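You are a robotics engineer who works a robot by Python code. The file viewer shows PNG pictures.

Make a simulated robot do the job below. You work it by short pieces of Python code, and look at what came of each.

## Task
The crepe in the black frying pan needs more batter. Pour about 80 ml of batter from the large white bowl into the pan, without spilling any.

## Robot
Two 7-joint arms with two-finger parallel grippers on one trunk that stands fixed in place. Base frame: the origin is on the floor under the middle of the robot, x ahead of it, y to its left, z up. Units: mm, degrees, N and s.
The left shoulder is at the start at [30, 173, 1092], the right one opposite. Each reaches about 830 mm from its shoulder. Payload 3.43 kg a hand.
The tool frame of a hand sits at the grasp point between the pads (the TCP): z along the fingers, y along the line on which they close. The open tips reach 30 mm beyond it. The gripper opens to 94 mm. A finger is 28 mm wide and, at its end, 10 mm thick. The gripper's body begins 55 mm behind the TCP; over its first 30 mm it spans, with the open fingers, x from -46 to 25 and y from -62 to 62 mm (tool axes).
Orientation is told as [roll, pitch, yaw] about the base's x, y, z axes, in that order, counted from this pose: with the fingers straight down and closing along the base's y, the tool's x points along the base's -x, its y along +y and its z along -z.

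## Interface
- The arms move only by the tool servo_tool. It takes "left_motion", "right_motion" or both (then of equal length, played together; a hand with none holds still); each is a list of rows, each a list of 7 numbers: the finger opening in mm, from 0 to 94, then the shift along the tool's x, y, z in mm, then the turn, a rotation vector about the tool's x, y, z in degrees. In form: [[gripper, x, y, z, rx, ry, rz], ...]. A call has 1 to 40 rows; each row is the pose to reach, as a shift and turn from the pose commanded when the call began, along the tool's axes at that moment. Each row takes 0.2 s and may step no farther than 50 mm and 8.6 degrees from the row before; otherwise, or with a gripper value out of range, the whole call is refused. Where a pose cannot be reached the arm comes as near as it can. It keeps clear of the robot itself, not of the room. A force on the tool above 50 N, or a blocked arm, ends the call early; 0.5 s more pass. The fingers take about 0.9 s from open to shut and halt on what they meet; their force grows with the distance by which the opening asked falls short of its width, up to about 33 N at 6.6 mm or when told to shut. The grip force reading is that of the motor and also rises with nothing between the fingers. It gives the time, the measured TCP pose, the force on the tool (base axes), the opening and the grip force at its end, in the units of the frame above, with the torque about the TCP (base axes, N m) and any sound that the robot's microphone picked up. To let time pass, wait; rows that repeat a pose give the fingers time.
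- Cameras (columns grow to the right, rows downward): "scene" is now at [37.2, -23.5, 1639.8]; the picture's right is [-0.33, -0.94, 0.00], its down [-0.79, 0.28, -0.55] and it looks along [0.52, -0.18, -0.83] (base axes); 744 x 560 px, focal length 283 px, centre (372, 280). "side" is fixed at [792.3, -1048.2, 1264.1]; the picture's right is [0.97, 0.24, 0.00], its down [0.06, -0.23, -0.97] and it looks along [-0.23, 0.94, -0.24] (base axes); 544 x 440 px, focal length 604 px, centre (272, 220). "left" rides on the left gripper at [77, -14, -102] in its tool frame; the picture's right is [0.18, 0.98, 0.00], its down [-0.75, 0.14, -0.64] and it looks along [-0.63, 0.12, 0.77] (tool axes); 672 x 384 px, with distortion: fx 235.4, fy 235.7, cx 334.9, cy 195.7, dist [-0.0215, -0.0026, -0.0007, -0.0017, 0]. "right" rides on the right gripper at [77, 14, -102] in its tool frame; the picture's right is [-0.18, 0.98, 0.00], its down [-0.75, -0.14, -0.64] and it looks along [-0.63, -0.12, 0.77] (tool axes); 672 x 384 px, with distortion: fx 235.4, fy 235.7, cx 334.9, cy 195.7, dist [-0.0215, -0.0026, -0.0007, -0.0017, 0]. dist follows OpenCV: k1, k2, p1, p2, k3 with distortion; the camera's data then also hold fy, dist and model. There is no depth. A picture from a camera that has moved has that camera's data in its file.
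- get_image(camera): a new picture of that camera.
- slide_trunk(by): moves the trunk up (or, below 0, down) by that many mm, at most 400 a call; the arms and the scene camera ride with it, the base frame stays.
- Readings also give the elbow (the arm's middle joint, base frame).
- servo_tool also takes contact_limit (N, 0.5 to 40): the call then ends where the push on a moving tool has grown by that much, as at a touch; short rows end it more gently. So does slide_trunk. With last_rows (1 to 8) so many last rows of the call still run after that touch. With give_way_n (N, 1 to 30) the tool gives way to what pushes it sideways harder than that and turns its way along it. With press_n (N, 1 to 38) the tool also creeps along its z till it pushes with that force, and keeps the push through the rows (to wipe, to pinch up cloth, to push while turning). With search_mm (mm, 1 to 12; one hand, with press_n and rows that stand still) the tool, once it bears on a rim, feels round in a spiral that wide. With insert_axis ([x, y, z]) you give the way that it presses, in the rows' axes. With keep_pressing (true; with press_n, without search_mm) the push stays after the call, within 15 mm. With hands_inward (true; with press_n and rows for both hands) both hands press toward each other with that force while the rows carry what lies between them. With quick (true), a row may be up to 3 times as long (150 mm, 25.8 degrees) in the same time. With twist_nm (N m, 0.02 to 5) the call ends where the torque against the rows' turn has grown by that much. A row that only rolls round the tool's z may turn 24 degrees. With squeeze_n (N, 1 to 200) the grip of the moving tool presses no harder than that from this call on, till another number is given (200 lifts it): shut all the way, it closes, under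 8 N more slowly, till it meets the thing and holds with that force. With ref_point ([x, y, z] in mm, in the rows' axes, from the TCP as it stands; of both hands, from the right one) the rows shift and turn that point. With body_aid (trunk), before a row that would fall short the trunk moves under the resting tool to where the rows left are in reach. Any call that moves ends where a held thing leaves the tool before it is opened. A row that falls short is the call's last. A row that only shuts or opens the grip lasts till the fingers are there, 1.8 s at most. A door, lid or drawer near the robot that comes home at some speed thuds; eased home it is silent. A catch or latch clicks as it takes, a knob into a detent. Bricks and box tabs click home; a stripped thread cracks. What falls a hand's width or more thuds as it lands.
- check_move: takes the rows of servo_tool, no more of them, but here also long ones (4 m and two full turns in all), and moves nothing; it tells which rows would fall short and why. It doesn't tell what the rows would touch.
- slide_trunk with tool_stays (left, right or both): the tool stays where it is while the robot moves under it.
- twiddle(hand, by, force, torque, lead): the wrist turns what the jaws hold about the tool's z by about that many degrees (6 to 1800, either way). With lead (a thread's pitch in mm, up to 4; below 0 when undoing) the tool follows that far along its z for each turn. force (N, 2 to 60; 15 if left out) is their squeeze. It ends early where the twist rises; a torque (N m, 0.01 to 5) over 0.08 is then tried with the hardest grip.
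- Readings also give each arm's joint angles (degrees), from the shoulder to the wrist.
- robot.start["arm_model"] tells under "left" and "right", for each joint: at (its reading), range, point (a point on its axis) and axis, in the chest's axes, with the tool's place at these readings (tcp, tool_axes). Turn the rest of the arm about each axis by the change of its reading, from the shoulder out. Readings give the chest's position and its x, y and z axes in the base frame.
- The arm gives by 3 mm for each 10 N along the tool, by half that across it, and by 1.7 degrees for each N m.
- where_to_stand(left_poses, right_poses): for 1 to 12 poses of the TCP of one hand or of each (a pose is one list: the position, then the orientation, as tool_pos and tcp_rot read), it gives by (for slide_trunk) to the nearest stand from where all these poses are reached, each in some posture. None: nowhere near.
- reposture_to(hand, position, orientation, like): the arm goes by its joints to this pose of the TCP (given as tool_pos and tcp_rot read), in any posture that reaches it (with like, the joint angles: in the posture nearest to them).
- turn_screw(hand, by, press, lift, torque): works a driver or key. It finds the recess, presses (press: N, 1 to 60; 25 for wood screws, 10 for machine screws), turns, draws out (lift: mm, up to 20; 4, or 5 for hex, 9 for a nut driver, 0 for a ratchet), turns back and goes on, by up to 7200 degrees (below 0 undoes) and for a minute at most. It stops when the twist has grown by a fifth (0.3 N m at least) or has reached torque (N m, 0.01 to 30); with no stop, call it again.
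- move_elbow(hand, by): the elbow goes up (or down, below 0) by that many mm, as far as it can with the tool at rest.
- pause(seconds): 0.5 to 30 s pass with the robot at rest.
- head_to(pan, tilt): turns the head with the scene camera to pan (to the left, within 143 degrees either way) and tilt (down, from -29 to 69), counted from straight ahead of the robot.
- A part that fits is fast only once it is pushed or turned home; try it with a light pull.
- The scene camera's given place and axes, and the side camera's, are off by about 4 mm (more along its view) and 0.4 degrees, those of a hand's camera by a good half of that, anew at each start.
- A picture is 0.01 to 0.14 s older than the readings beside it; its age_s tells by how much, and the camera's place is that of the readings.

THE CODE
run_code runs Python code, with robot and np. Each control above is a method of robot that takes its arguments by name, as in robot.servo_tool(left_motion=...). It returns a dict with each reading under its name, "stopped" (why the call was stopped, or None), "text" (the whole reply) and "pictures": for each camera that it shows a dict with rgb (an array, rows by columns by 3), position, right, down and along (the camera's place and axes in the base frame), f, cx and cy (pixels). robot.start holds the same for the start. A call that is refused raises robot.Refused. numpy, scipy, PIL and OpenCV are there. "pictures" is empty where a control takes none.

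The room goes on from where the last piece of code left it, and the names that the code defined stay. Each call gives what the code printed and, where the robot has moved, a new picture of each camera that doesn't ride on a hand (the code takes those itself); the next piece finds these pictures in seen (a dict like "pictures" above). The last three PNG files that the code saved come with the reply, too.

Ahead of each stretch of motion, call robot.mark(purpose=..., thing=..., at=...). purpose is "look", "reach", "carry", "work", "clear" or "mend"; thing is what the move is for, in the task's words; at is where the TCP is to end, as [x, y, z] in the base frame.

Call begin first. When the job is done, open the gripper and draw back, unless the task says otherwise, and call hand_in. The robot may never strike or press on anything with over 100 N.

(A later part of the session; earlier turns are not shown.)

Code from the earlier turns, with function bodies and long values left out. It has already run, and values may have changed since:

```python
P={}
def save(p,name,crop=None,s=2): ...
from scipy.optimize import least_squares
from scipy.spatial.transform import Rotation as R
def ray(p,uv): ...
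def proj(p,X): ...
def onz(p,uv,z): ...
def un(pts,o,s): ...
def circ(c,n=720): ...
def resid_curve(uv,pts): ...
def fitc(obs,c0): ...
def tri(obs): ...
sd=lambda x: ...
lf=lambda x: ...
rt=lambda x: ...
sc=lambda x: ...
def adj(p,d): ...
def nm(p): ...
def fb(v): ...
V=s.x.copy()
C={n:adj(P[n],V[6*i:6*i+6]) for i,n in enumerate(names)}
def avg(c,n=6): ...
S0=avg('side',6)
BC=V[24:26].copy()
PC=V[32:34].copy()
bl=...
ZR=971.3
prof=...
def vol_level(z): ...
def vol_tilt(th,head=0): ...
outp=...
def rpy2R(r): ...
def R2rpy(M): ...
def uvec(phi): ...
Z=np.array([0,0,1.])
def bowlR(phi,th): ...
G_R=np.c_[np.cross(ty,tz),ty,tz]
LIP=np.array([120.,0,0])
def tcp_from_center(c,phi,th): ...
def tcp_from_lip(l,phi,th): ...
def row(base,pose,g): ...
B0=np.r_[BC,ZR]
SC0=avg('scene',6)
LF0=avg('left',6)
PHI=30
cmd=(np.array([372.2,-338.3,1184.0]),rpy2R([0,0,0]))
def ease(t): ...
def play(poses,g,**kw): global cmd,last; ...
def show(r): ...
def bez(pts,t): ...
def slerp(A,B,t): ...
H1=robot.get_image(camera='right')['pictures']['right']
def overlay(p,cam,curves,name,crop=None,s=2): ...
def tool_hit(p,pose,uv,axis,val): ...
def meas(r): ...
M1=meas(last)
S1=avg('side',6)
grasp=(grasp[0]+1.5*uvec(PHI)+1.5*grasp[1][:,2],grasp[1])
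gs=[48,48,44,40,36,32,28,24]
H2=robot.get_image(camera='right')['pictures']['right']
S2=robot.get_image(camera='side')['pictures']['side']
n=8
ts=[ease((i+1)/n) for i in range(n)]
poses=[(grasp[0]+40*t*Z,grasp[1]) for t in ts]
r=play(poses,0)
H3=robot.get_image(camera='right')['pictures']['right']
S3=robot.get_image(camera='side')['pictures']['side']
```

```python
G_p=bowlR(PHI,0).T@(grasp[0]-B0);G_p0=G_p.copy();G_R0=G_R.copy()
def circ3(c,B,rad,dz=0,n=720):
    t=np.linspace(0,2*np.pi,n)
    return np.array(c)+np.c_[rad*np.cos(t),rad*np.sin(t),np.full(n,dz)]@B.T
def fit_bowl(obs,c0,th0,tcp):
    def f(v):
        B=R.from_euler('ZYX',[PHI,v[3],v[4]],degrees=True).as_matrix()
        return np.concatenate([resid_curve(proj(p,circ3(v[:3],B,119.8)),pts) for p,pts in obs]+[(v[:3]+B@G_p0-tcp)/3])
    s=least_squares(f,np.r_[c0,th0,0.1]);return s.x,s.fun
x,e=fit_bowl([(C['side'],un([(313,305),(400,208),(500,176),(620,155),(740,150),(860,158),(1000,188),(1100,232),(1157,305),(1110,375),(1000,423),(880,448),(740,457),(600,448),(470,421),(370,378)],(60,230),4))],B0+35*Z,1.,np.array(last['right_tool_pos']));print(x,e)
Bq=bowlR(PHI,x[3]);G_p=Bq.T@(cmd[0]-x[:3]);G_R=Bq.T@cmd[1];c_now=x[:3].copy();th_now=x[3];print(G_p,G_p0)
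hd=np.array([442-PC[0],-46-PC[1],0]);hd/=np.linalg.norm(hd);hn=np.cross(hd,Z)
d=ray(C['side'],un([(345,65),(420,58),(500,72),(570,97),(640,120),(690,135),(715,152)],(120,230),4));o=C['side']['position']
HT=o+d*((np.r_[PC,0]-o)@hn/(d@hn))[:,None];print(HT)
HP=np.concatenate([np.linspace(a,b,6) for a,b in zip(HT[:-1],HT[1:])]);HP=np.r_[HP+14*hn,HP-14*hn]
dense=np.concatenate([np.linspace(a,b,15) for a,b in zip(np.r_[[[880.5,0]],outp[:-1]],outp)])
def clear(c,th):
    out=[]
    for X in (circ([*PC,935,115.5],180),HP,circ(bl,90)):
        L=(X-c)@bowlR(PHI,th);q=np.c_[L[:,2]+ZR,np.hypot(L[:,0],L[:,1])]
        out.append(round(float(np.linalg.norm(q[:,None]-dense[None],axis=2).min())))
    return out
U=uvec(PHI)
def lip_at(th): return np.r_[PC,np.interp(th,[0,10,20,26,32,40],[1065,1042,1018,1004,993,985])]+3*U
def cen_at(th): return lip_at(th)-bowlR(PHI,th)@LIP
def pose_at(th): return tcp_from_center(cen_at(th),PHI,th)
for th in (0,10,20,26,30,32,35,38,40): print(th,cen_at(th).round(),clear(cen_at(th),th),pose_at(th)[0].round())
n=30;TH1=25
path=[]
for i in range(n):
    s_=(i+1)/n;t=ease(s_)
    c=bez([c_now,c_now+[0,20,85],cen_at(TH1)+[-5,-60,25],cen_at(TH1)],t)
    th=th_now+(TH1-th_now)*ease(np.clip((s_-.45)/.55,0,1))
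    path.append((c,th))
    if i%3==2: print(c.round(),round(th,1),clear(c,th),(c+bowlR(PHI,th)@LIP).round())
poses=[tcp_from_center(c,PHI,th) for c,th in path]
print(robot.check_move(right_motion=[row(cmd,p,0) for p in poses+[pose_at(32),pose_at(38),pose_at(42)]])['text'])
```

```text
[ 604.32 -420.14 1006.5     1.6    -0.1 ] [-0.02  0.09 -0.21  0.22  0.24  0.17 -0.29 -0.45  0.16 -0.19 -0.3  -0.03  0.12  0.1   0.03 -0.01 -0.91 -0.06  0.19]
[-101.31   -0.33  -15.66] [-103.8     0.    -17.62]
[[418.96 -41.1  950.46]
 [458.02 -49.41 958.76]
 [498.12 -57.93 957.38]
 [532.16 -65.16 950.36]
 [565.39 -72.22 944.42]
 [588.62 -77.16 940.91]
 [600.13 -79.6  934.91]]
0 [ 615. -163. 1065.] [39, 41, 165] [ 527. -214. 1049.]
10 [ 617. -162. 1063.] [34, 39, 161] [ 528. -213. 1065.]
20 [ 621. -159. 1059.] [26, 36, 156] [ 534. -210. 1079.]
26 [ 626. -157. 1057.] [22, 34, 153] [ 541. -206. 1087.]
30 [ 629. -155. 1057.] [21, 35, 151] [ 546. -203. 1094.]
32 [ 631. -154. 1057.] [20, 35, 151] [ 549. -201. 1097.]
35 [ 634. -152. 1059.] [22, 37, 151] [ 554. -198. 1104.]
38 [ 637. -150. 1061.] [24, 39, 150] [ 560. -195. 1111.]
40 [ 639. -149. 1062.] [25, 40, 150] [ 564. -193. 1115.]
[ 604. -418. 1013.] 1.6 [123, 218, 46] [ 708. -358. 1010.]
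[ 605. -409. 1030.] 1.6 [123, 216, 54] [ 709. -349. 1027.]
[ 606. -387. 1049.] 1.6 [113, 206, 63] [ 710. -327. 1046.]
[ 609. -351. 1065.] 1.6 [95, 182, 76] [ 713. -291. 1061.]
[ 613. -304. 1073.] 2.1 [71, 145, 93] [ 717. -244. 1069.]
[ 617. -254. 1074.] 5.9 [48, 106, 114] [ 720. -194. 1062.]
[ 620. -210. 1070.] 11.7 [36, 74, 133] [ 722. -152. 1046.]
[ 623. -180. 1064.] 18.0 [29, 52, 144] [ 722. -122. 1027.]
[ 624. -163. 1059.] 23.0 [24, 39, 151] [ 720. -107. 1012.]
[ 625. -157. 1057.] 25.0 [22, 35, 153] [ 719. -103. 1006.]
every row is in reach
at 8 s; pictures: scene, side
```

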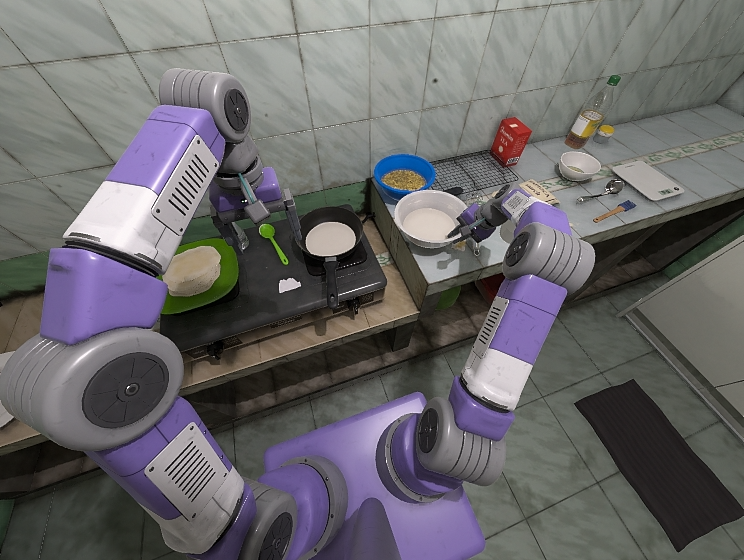

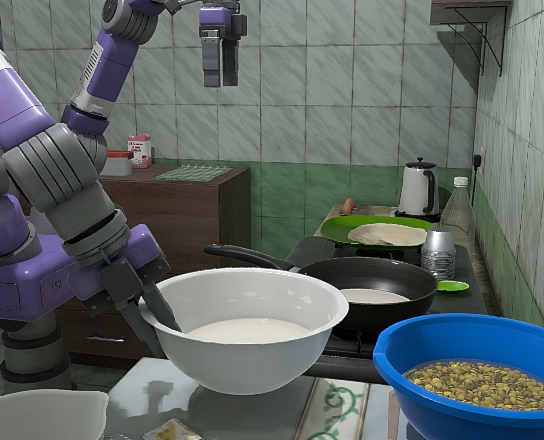

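```python
robot.mark(purpose='carry',thing='large white bowl',at=[float(a) for a in poses[-1][0]])
r=play(poses,0);show(r);th_now=TH1
W0=[]
for i in range(3):
    r=robot.pause(seconds=2);W0.append(r)
    print({k:r[k] for k in r if 'force' in k or 'torque' in k})
print(r['text'])
H4=avg('right',3);S4=avg('side',6);LF4=avg('left',6);SC4=avg('scene',6)
overlay(H4,H4,[circ3(cen_at(TH1),bowlR(PHI,TH1),119.8,0,120)],'a.png')
overlay(S4,C['side'],[circ3(cen_at(TH1),bowlR(PHI,TH1),119.8,0,120)],'b.png',(200,110,460,350),5)
save(LF4,'c.png')
```

```text
{'stopped': None, 'time': 15.0, 'right_tool_pos': [540.0, -207.3, 1083.6], 'right_tcp_rot': [4.7, 0.0, -60.1], 'right_ft_force': [0.2, -0.3, -5.4], 'right_torque': [-0.25, 0.56, 0.03], 'right_width': 14.1, 'right_grip_force': 32.8, 'right_joint angles': [-13.1, 32.7, -15.5, 75.4, -10.2, 69.0, 63.0], 'right_elbow': [229.4, -222.0, 1341.2]}
{'left_ft_force': [-0.4, -0.8, 0.0], 'left_mean force': [0.0, -0.02, 0.08], 'left_torque': [0.01, -0.03, 0.01], 'left_grip_force': 0.0, 'right_ft_force': [0.4, 0.3, -5.9], 'right_mean force': [-0.02, 0.01, -6.1], 'right_torque': [-0.32, 0.54, -0.03], 'right_grip_force': 33.0}
{'left_ft_force': [0.6, -0.3, -0.3], 'left_mean force': [-0.19, 0.15, 0.01], 'left_torque': [0.01, 0.02, 0.0], 'left_grip_force': 0.2, 'right_ft_force': [-1.0, 0.6, -6.2], 'right_mean force': [0.02, -0.08, -5.85], 'right_torque': [-0.32, 0.5, -0.02], 'right_grip_force': 33.4}
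{'left_ft_force': [-0.9, 1.1, 0.5], 'left_mean force': [0.09, -0.08, -0.05], 'left_torque': [0.02, 0.0, 0.01], 'left_grip_force': 0.2, 'right_ft_force': [-0.7, 0.4, -6.4], 'right_mean force': [-0.01, 0.05, -5.89], 'right_torque': [-0.31, 0.51, -0.02], 'right_grip_force': 33.4}
time: 21.0
left_tool_pos: [428.6, 40.3, 1269.9]
left_tcp_rot: [-0.1, 0.1, 0.0]
left_ft_force: [-0.9, 1.1, 0.5]
left_mean force: [0.09, -0.08, -0.05]
left_torque: [0.02, 0.0, 0.01]
left_width: 94.1
left_grip_force: 0.2
left_joint angles: [-31.0, 26.5, 2.9, 62.4, -18.3, 102.0, 31.6]
left_elbow: [180.3, 180.5, 1380.5]
right_tool_pos: [539.9, -207.6, 1083.7]
right_tcp_rot: [4.7, 0.0, -60.1]
right_ft_force: [-0.7, 0.4, -6.4]
right_mean force: [-0.01, 0.05, -5.89]
right_torque: [-0.31, 0.51, -0.02]
right_width: 14.1
right_grip_force: 33.4
right_joint angles: [-13.1, 32.7, -15.5, 75.4, -10.1, 69.0, 63.0]
right_elbow: [229.4, -222.0, 1341.2]
trunk travel left (down, up): [-209.0, 201.0]
chest position: [0.5, 0.5, 1091.5]
chest axes: [[1.0, 0.0, -0.0005], [0.0, 1.0, 0.0001], [0.0005, -0.0001, 1.0]]
head pan, tilt: [-19.3, 56.6]
at 21 s; pictures: scene, side, a.png, b.png, c.png
```

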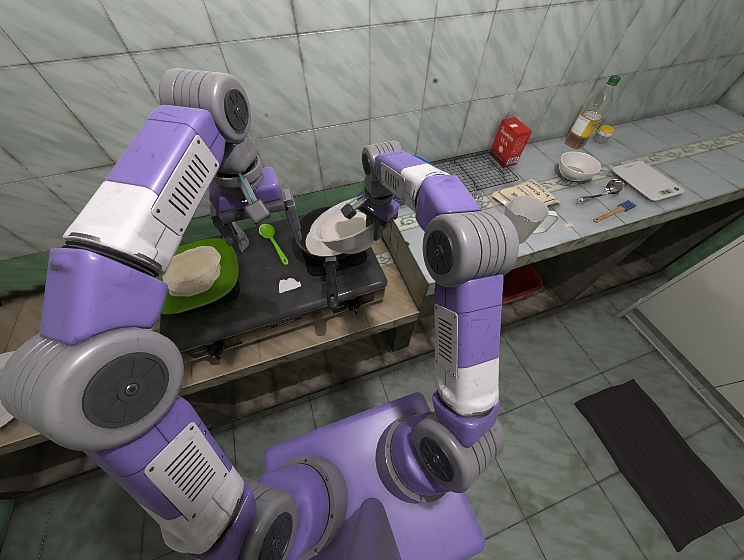

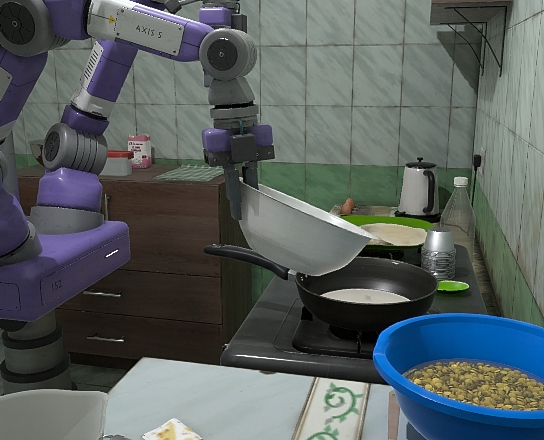

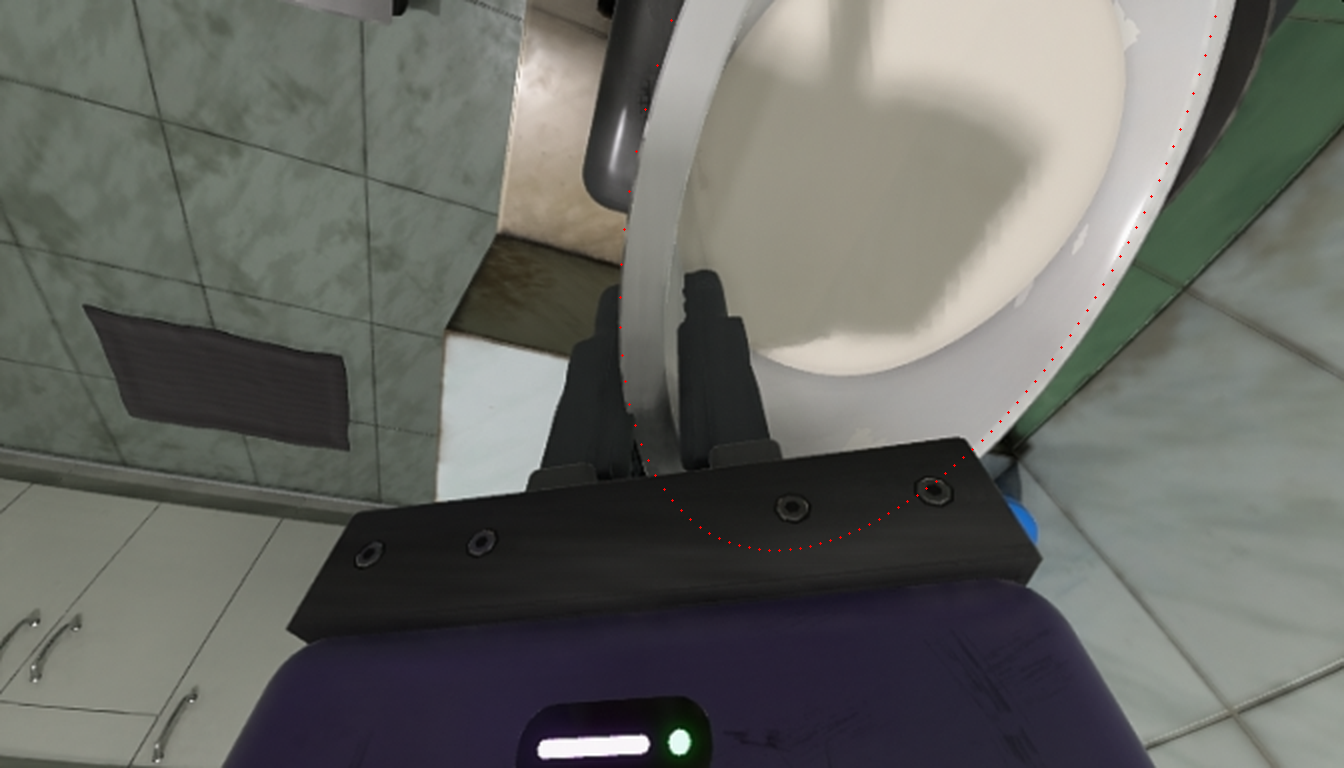

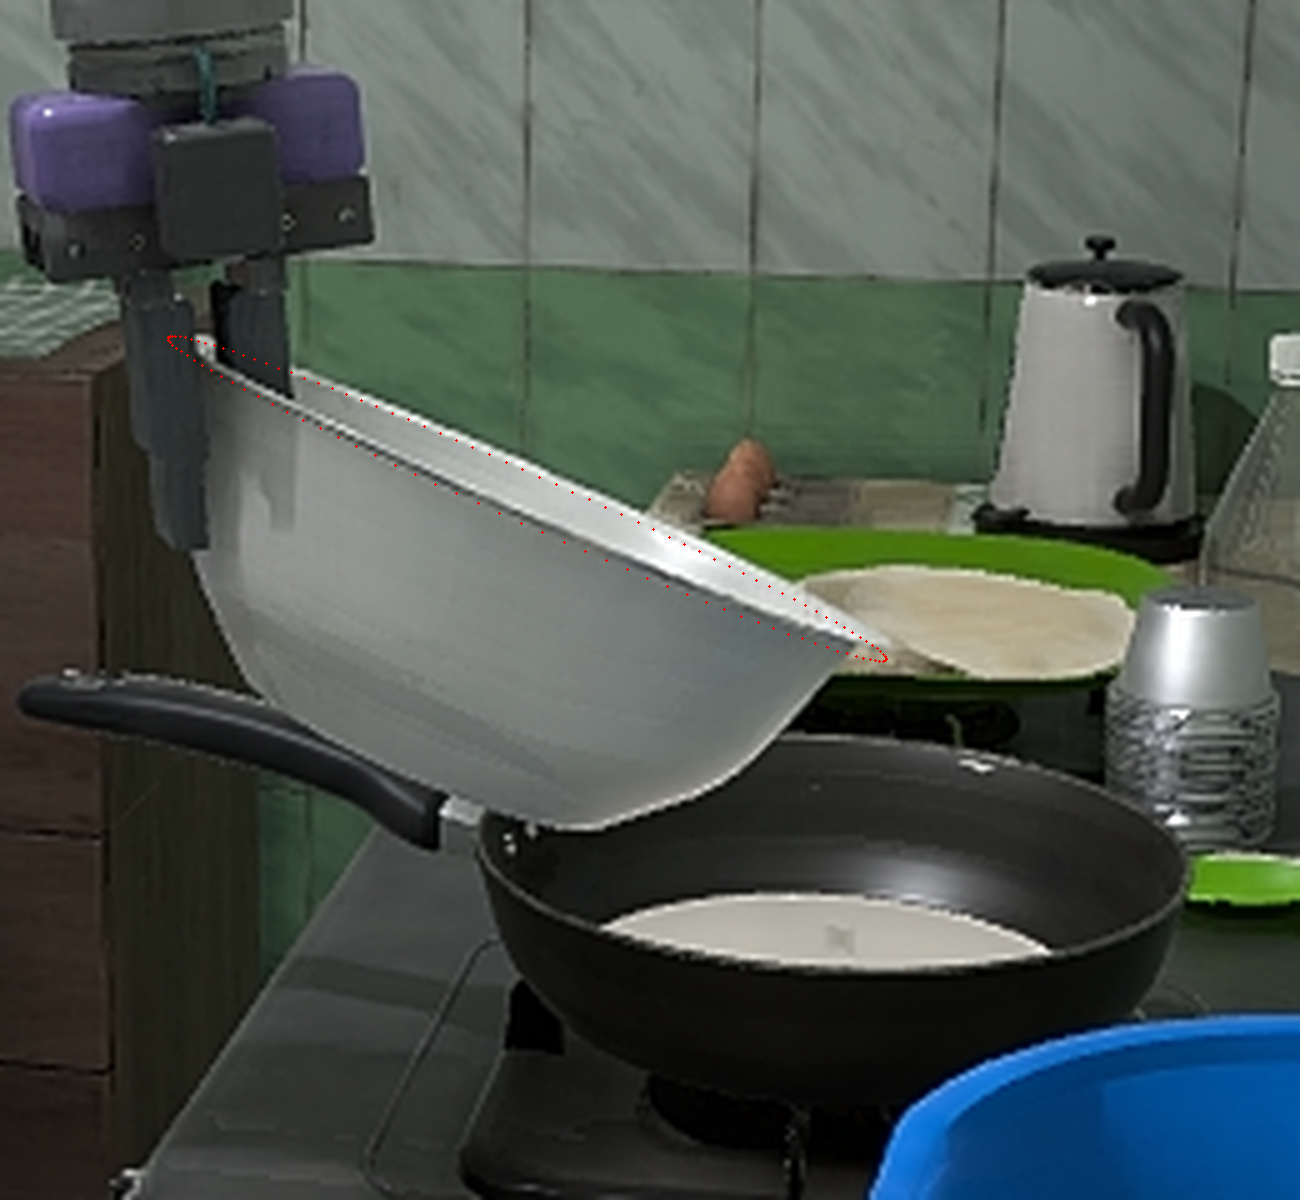

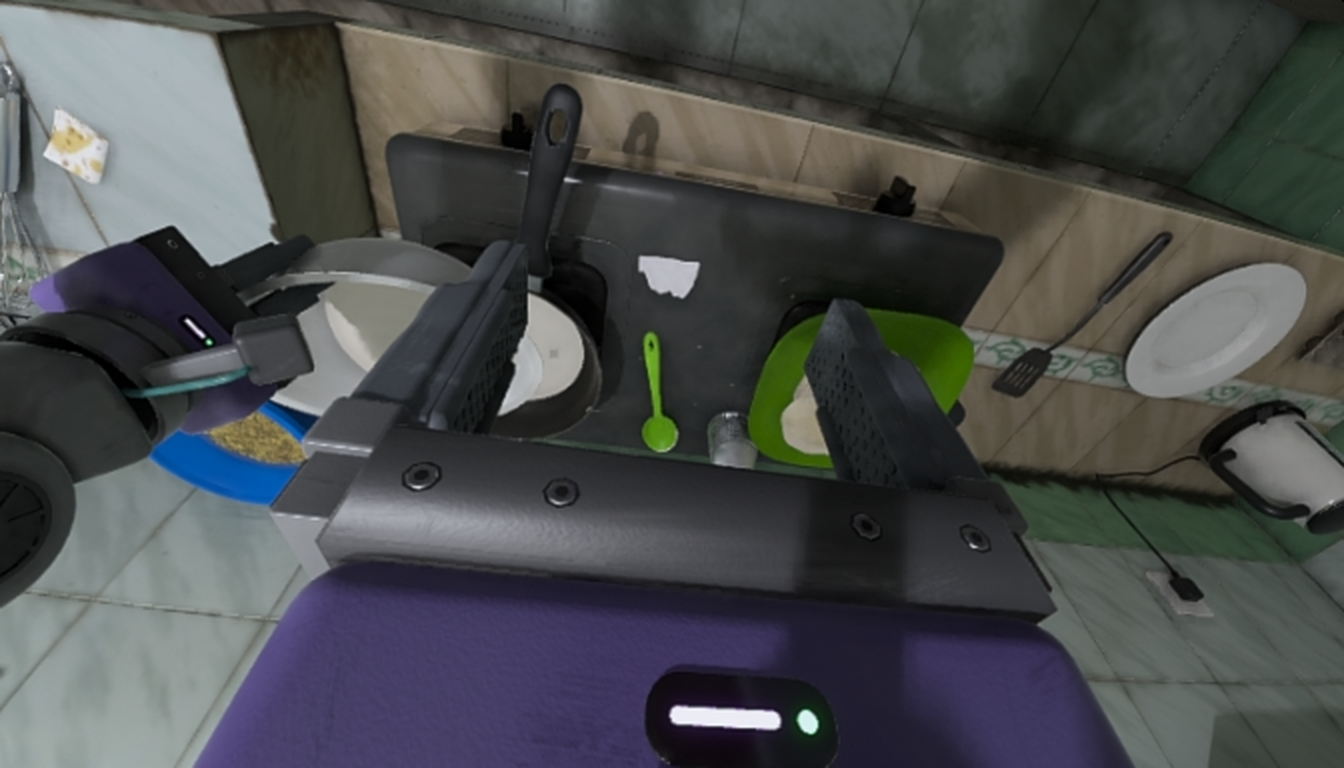

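```python
r=robot.pause(seconds=20);print(r['right_mean force'],r['left_mean force'],r['right_tcp_rot'])
Wbase=(r['right_mean force'][2]*20+sum(w['right_mean force'][2] for w in W0)*2)/26;print(Wbase)
from scipy.ndimage import map_coordinates
def gray(p): return np.array(p['rgb'],float).mean(2)
def edge_pts(p,cam,c,angs,half=6,lin=False):
    g=gray(p)
    if lin: g=255*(g/255)**2.2
    out=[]
    for a in np.radians(angs):
        X=lambda a:np.array([c[0]+c[3]*np.cos(a),c[1]+c[3]*np.sin(a),c[2]])
        u=proj(cam,X(a))[0];t=proj(cam,X(a+.01))[0]-u;t/=np.linalg.norm(t);nn=np.array([t[1],-t[0]])
        if nn@(u-proj(cam,c[:3])[0])<0: nn=-nn
        s_=np.arange(-3,half,.05);q=u+s_[:,None]*nn
        v=map_coordinates(g,[q[:,1],q[:,0]],order=1)
        hi=np.median(v[:20]);lo=np.median(v[-20:]);th=(hi+lo)/2
        i=np.argmax(v<th);out.append((*q[i],s_[i]))
    return np.array(out)
PL0=np.array([*PC,V[36],V[37]])
aS=np.arange(45,146,2);aL=np.arange(55,175,4);aC=np.arange(40,150,4)
for nme,p in(('S0',S0),('S1',S1),('S4',S4)): e=edge_pts(p,C['side'],PL0,aS,7);print(nme,e[:,2].mean(),e[::4,2])
for nme,p in(('L0',LF0),('L4',LF4)): e=edge_pts(p,C['left'],PL0,aL,5);print(nme,e[:,2].mean(),e[:,2])
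for nme,p in(('C0',SC0),('C4',SC4)): e=edge_pts(p,C['scene'],PL0,aC,5);print(nme,e[:,2].mean(),e[:,2])
silP=un([(478,860),(490,915),(505,960),(530,1005),(560,1035),(600,1062),(660,1085),(740,1100),(830,1107),(1180,920),(1160,980),(1140,1010)],(200,110),5)
for z in range(935,865,-5):
    d=np.linalg.norm(onz(C['side'],silP,z)[:,:2]-PC,axis=1);print('pan',z,d.min().round(1),d.argmin())
q=dict(S4);q['rgb']=255*(S4['rgb']/255)**.55
save(q,'a.png',(280,240,450,350),8)
save(SC4,'b.png',(285,190,395,280),11)
save(LF4,'c.png',(230,130,320,230),11)
```

```text
[0.0, 0.08, -5.97] [-0.02, 0.0, 0.07] [4.7, 0.0, -60.1]
-5.964615384615384
S0 0.044117647058812715 [ 0.15 -0.2  -0.05 -0.55  2.7  -0.45 -0.15 -0.2  -0.2  -0.05 -0.3  -0.25  0.05]
S1 0.045098039215675456 [ 0.15 -0.2  -0.05 -0.55  2.7  -0.45 -0.15 -0.2  -0.2  -0.05 -0.3  -0.25  0.05]
S4 0.06764705882351851 [ 0.15 -0.2  -0.05 -0.55  3.5  -0.45 -0.15 -0.2  -0.2  -0.05 -0.3  -0.25  0.05]
L0 -0.15333333333334345 [ 0.45  0.5   0.45  0.35  0.3   0.35  0.5   0.35  0.4   0.55  0.45  0.5   0.25  0.45  0.55  0.6   0.85  0.75  0.45  0.1  -0.35 -0.55 -0.8  -0.95 -1.   -1.1
 -1.15 -1.85 -3.   -3.  ]
L4 -0.12666666666667686 [ 0.5   0.5   0.45  0.4   0.3   0.35  0.5   0.35  0.45  0.55  0.5   0.5   0.25  0.55  0.55  0.7   0.7   0.7   0.5   0.15 -0.3  -0.55 -0.75 -0.85 -0.95 -1.05
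 -1.1  -1.7  -3.   -3.  ]
C0 0.2839285714285598 [ 0.45  0.5   0.5   0.7   0.55  0.7   0.45  0.75  0.6   0.7   0.65  0.7   0.8   0.95  0.95  1.    1.05  1.    0.95  1.15  0.35  0.1  -0.5  -0.85 -1.1  -1.4
 -1.85 -1.9 ]
C4 0.33035714285713097 [ 1.75  0.75  0.45  0.5   0.6   0.75  0.5   0.75  0.6   0.7   0.65  0.7   0.8   0.95  0.7   1.    1.05  0.95  0.95  1.15  0.4   0.2  -0.5  -0.85 -1.1  -1.4
 -1.85 -1.9 ]
pan 935 116.7 0
pan 930 114.6 0
pan 925 113.4 9
pan 920 112.1 9
pan 915 112.0 1
pan 910 110.3 1
pan 905 108.8 10
pan 900 107.1 11
pan 895 103.8 11
pan 890 101.9 11
pan 885 99.1 8
pan 880 87.9 8
pan 875 76.6 8
pan 870 65.3 8
at 41 s; pictures: scene, side, a.png, b.png, c.png
```

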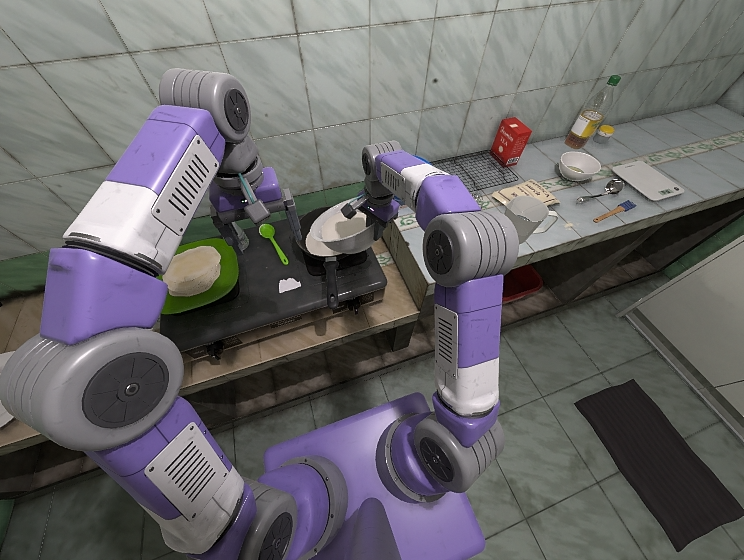

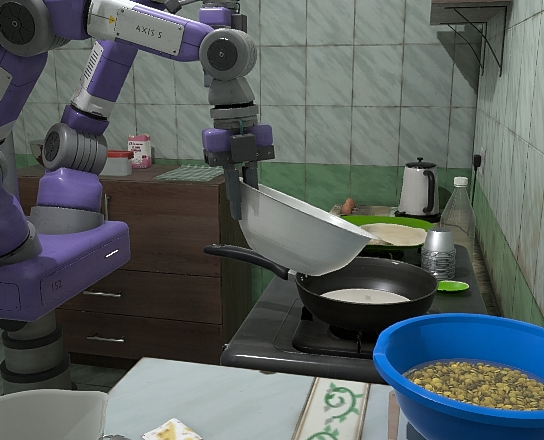

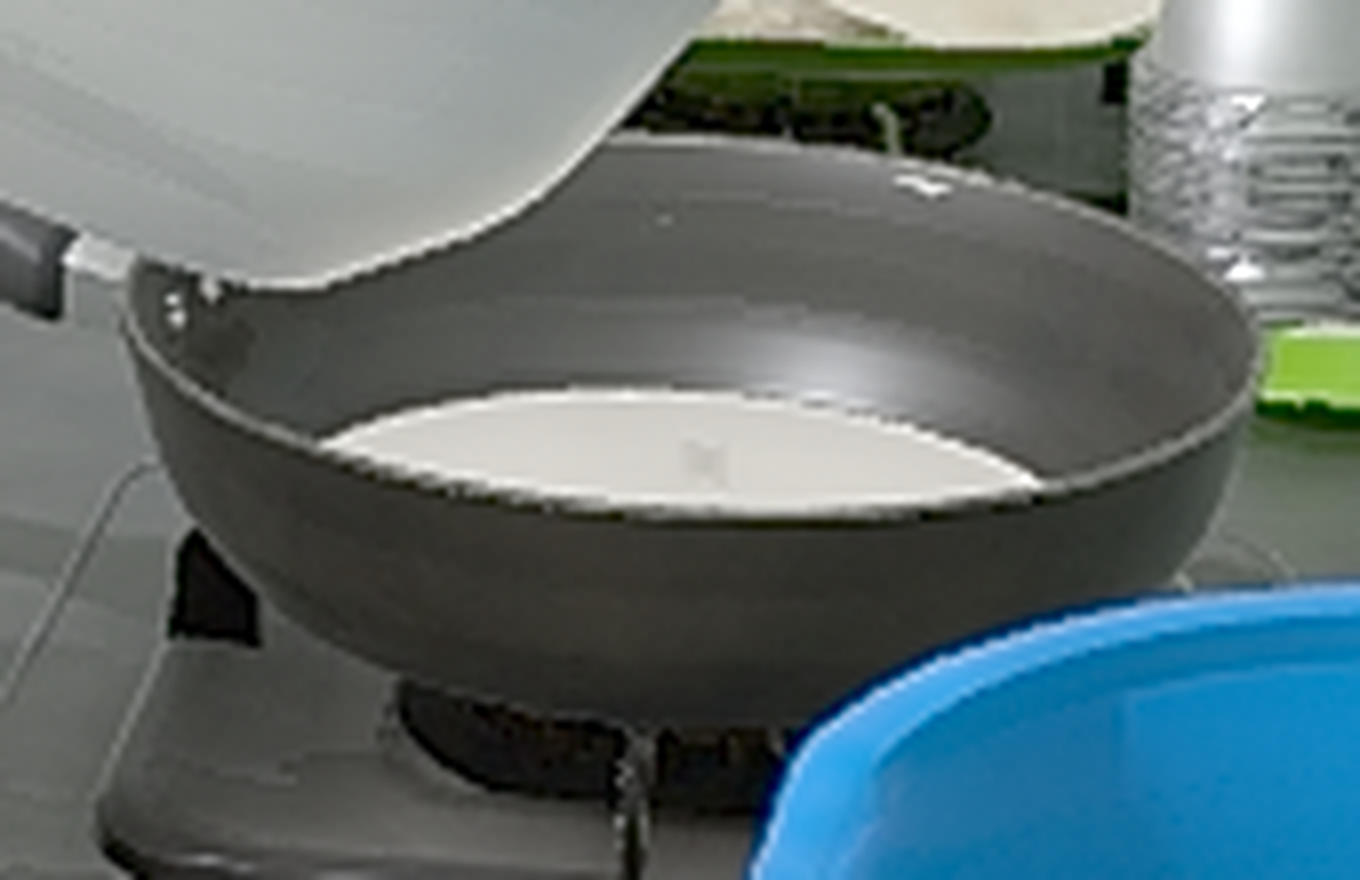

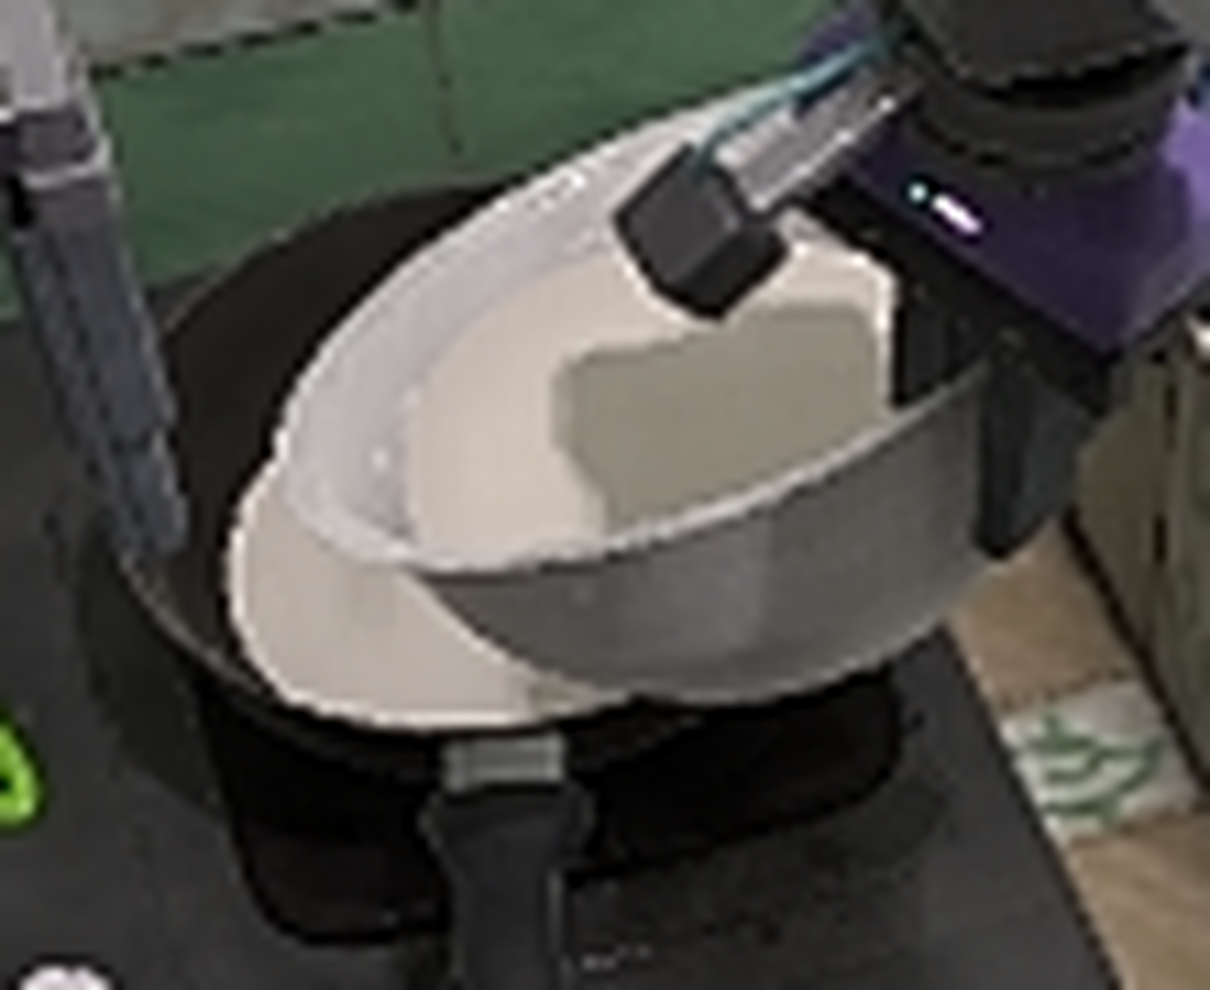

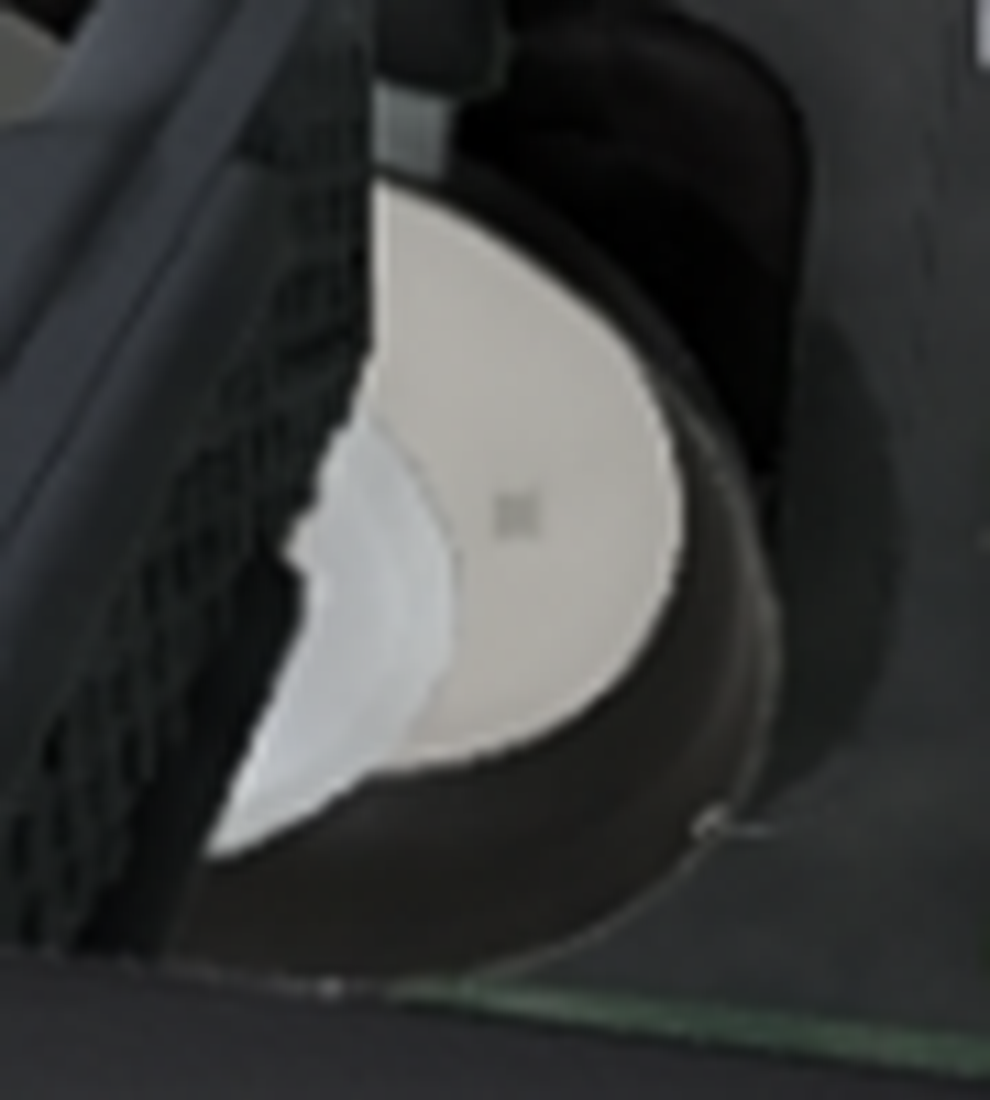

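```python
hp=lambda x:un(x,(0,0),2)
obs=[(H4,hp([(1231,5),(1215,75),(1195,135),(1168,203),(1135,262),(1090,330),(1040,392),(990,445),(680,10),(655,90),(635,180),(622,280),(622,360)])),
 (C['side'],un([(300,368),(400,403),(500,443),(600,487),(700,534),(800,587),(890,645),(800,626),(700,590),(600,548),(500,503),(400,455),(300,405)],(200,110),5)),
 (C['scene'],un([(700,100),(600,138),(500,186),(400,260),(320,350),(280,440),(310,520),(420,574),(500,572),(700,525),(850,462)],(285,190),11))]
x,e=fit_bowl(obs,cen_at(25),25,np.array(r['right_tool_pos']));print(x,e.round(1))
Bq=R.from_euler('ZYX',[PHI,x[3],x[4]],degrees=True).as_matrix()
def wall_hit(p,uv,c,B):
    out=[]
    for d in ray(p,uv):
        s_=np.arange(120,400,.1);X=np.array(p['position'])+s_[:,None]*d;L=(X-c)@B
        ins=(L[:,2]+ZR)>np.interp(np.hypot(L[:,0],L[:,1]),prof[:,1],prof[:,0])
        out.append(X[np.argmin(ins)])
    return np.array(out)
Xh=wall_hit(H4,hp([(1117,15),(1126,70),(1118,135),(1095,195),(1055,255),(1000,310),(940,352),(880,373),(820,374),(770,358)]),x[:3],Bq);print(Xh)
li=x[:3]+Bq@[108.6,0,-1.9];print(li,vol_tilt(x[3],Xh[:,2].mean()-li[2]))
aS=np.r_[np.arange(47,66,2),np.arange(101,142,2)];aL=np.arange(35,116,4)
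eS0=edge_pts(S4,C['side'],PL0,aS,8)[:,2];eL0=edge_pts(LF4,C['left'],PL0,aL,7)[:,2]
def sens(cam,angs):
    J=[]
    for a in np.radians(angs):
        X=lambda a,dr=0,dz=0:np.array([PL0[0]+(PL0[3]+dr)*np.cos(a),PL0[1]+(PL0[3]+dr)*np.sin(a),PL0[2]+dz])
        u=proj(cam,X(a))[0];t=proj(cam,X(a+.01))[0]-u;t/=np.linalg.norm(t);nn=np.array([t[1],-t[0]])
        if nn@(u-proj(cam,PL0[:3])[0])<0: nn=-nn
        J.append([(proj(cam,X(a,3,0))[0]-u)@nn/3,(proj(cam,X(a,0,3))[0]-u)@nn/3])
    return np.array(J)
JS=sens(C['side'],aS);JL=sens(C['left'],aL);print(JS.mean(0),JL.mean(0),eS0,eL0)
def gauge(ps,pl=None):
    ds=edge_pts(ps,C['side'],PL0,aS,8)[:,2]-eS0
    if pl is None: return float(np.median(ds))
    dl=edge_pts(pl,C['left'],PL0,aL,7)[:,2]-eL0
    s=least_squares(lambda v:np.r_[JS@v-ds,JL@v-dl]/.2,[0.1,0.1],loss='soft_l1').x
    return dict(side=round(float(np.median(ds)),2),left=round(float(np.median(dl)),2),dr=s[0].round(2),dz=s[1].round(2),ml=round(np.pi*(PL0[3]+s[0]/2)**2*s[1]/1000,1))
```

```text
[ 625.98 -157.78 1060.57   24.07   -0.14] [-2.1 -0.7  0.1  1.7  1.2  0.6 -0.3 -0.4  0.6  0.1 -0.5 -0.1  0.3  0.   0.7  0.8  0.7  0.4 -0.4  0.   0.9  1.1  0.7  0.2 -0.4 -0.9  0.5  0.7  1.2  1.   0.6
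  0.6  0.1  0.6  0.1 -0.8 -1.  -0.7 -0.4  1. ]
[[ 662.91  -80.34 1001.85]
 [ 680.35  -90.81 1001.95]
 [ 696.67 -107.69 1001.96]
 [ 707.39 -128.07 1001.99]
 [ 711.99 -154.27 1001.95]
 [ 707.39 -184.81 1002.22]
 [ 692.75 -213.4  1003.74]
 [ 669.67 -233.51 1003.95]
 [ 639.09 -242.95 1003.86]
 [ 609.47 -241.25 1003.92]]
[ 711.18 -108.59 1014.53] 495.50042137185255
[0.22 0.52] [0.37 0.03] [ 0.2  -0.15  0.2  -0.2   0.1  -0.15  0.25 -0.05 -0.25  0.3  -0.2  -0.15 -0.2  -0.2  -0.15 -0.05 -0.2  -0.15 -0.05 -0.    0.1  -0.1  -0.3  -0.1  -0.   -0.1
 -0.25 -0.    0.05 -0.05  0.05] [0.3  0.4  0.4  0.45 0.45 0.5  0.5  0.45 0.35 0.3  0.3  0.45 0.25 0.3  0.45 0.5  0.6  0.45 0.7  0.7  0.85]
at 41 s; pictures: none, as the robot has not moved
```

```python
def lip_at(th): return np.r_[PC,np.interp(th,[0,10,20,25,32,40],[1065,1042,1018,1006.3,986,976])]+3*U
def tilt_to(th,n,hold=0):
    global th_now
    ths=[th_now+(th-th_now)*ease((i+1)/n) for i in range(n)]+[th]*hold
    r=play([pose_at(t) for t in ths],0);th_now=th;return r
def pic(c): return robot.get_image(camera=c)['pictures'][c]
robot.mark(purpose='work',thing='batter from the large white bowl into the black frying pan',at=[float(a) for a in pose_at(35)[0]])
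r=tilt_to(33.3,16);show(r)
log=[]
for i in range(3):
    ps,pl=pic('side'),pic('left');g=gauge(ps,pl);print(r['time'],g,r.get('right_mean force'))
    if g['side']>2.0: tilt_to(29,4);break
    if i<2: r=robot.pause(seconds=0.7)
save(ps,'a.png',(200,110,460,350),5);save(pic('right'),'b.png')
```

```text
{'stopped': None, 'time': 44.6, 'right_tool_pos': [550.9, -199.7, 1091.6], 'right_tcp_rot': [-3.5, -0.2, -60.2], 'right_ft_force': [-0.6, -0.2, -6.3], 'right_torque': [-0.31, 0.5, -0.02], 'right_width': 14.1, 'right_grip_force': 33.1, 'right_joint angles': [-13.9, 40.9, -16.2, 61.4, -11.3, 82.6, 63.7], 'right_elbow': [262.8, -205.8, 1316.3]}
44.6 {'side': 1.0, 'left': 1.0, 'dr': np.float64(2.66), 'dz': np.float64(0.84), 'ml': np.float64(20.1)} None
45.3 {'side': 1.2, 'left': 1.1, 'dr': np.float64(2.89), 'dz': np.float64(1.06), 'ml': np.float64(25.3)} [-0.18, 0.09, -5.54]
46.1 {'side': 1.65, 'left': 1.35, 'dr': np.float64(3.28), 'dz': np.float64(1.74), 'ml': np.float64(41.7)} [-0.27, 0.19, -5.71]
at 46 s; pictures: scene, side, a.png, b.png
```

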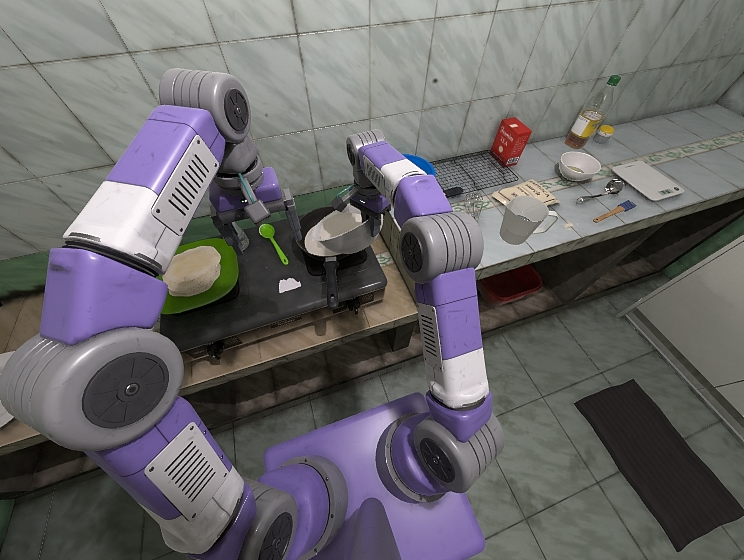

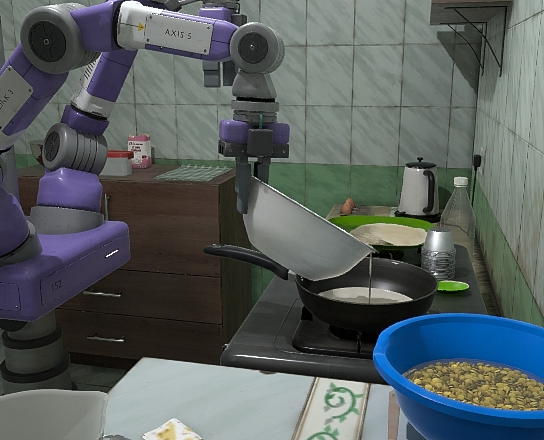

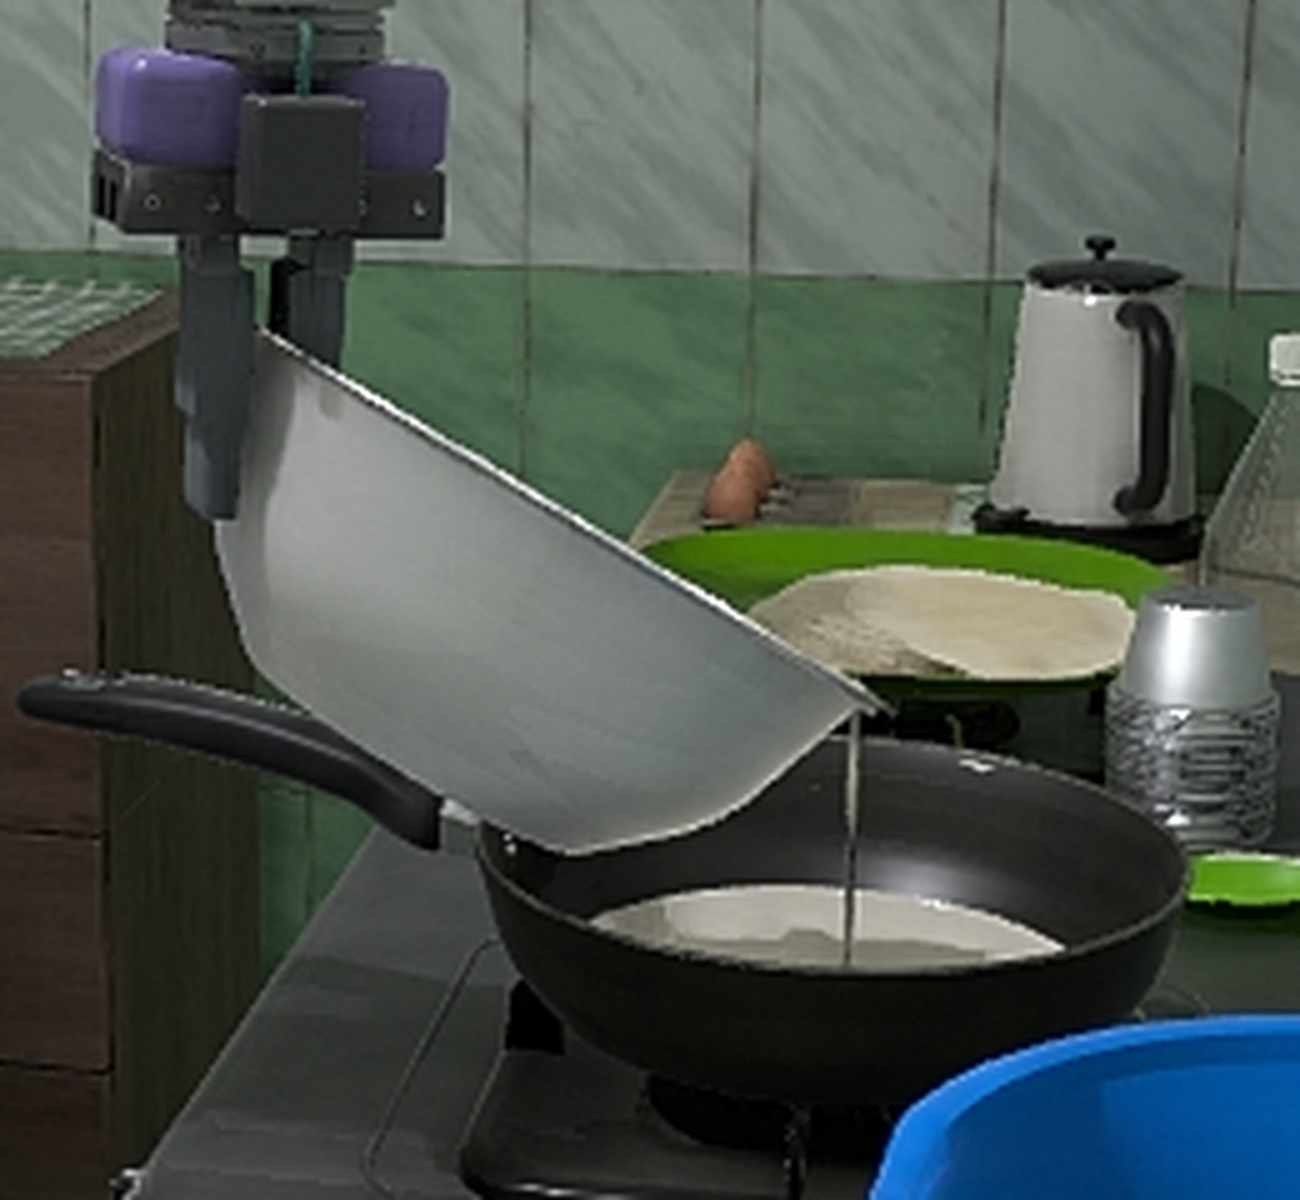

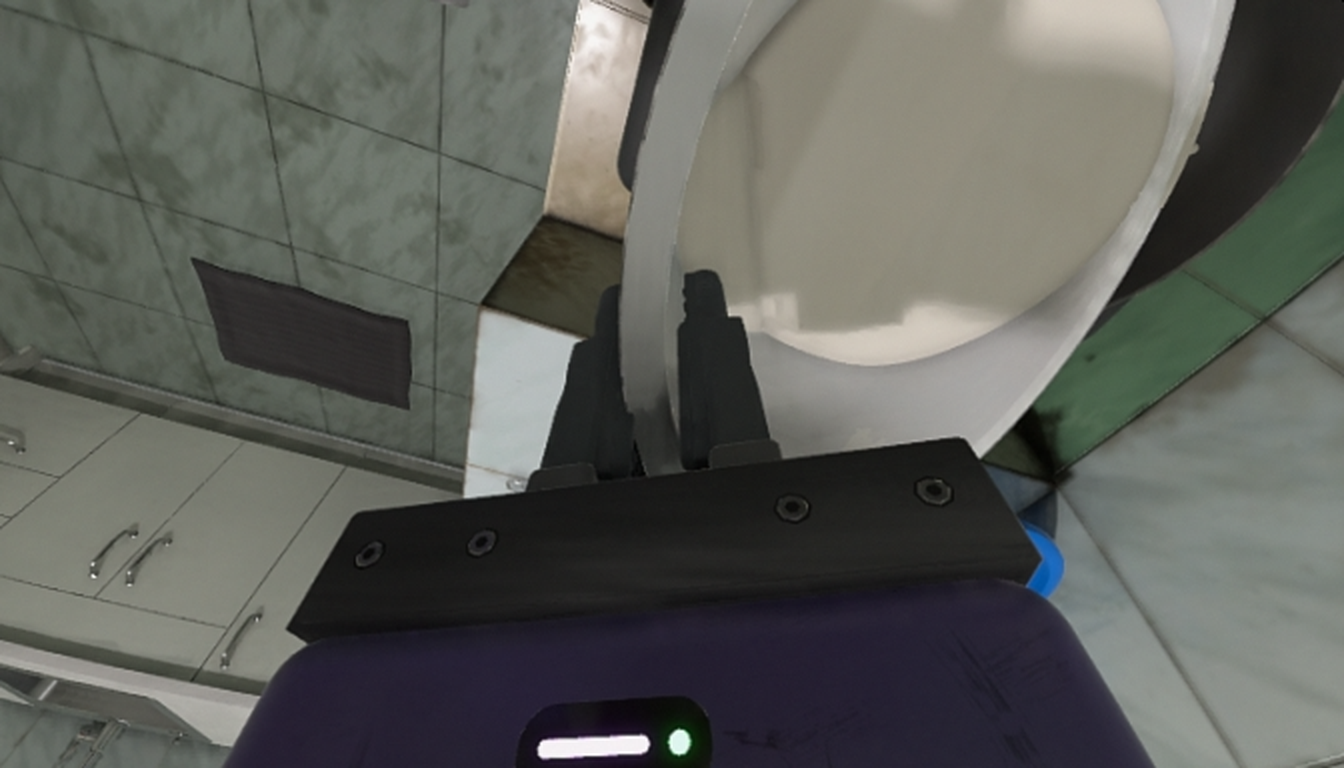

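```python
def gauge(ps,pl):
    ds=edge_pts(ps,C['side'],PL0,aS,8)[:,2]-eS0
    dl=edge_pts(pl,C['left'],PL0,aL,7)[:,2]-eL0
    def rm(d):
        m=np.median(d);k=abs(d-m)<.6;return d[k].mean(),k
    a,ka=rm(ds);b,kb=rm(dl)
    s=np.linalg.solve(np.array([JS[ka].mean(0),JL[kb].mean(0)]),[a,b])
    return dict(side=round(float(a),2),left=round(float(b),2),dr=round(float(s[0]),2),dz=round(float(s[1]),2),ml=round(float(np.pi*(PL0[3]+s[0]*.55)**2*s[1]/1000),1))
for i in range(6):
    ps,pl=pic('side'),pic('left');g=gauge(ps,pl);print(r['time'],g,r.get('right_mean force'))
    if g['ml']>72 or g['side']>2.9: r=tilt_to(28,4);print('back');break
    if i<5: r=robot.pause(seconds=1)
save(ps,'a.png',(280,220,450,350),7);save(pl,'c.png',(230,130,320,230),9)
```

```text
46.1 {'side': 1.63, 'left': 1.29, 'dr': 3.31, 'dz': 1.7, 'ml': 41.1} [-0.27, 0.19, -5.71]
47.2 {'side': 1.78, 'left': 1.43, 'dr': 3.67, 'dz': 1.83, 'ml': 44.4} [-0.02, 0.13, -5.41]
48.2 {'side': 1.86, 'left': 1.48, 'dr': 3.81, 'dz': 1.92, 'ml': 46.7} [0.21, 0.11, -5.26]
49.2 {'side': 1.94, 'left': 1.5, 'dr': 3.85, 'dz': 2.07, 'ml': 50.3} [-0.06, 0.18, -4.98]
50.2 {'side': 2.07, 'left': 1.55, 'dr': 3.94, 'dz': 2.27, 'ml': 55.1} [-0.04, 0.33, -5.45]
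51.2 {'side': 2.2, 'left': 1.24, 'dr': 3.06, 'dz': 2.9, 'ml': 69.7} [0.06, -0.06, -5.51]
at 52 s; pictures: scene, side, a.png, c.png
```

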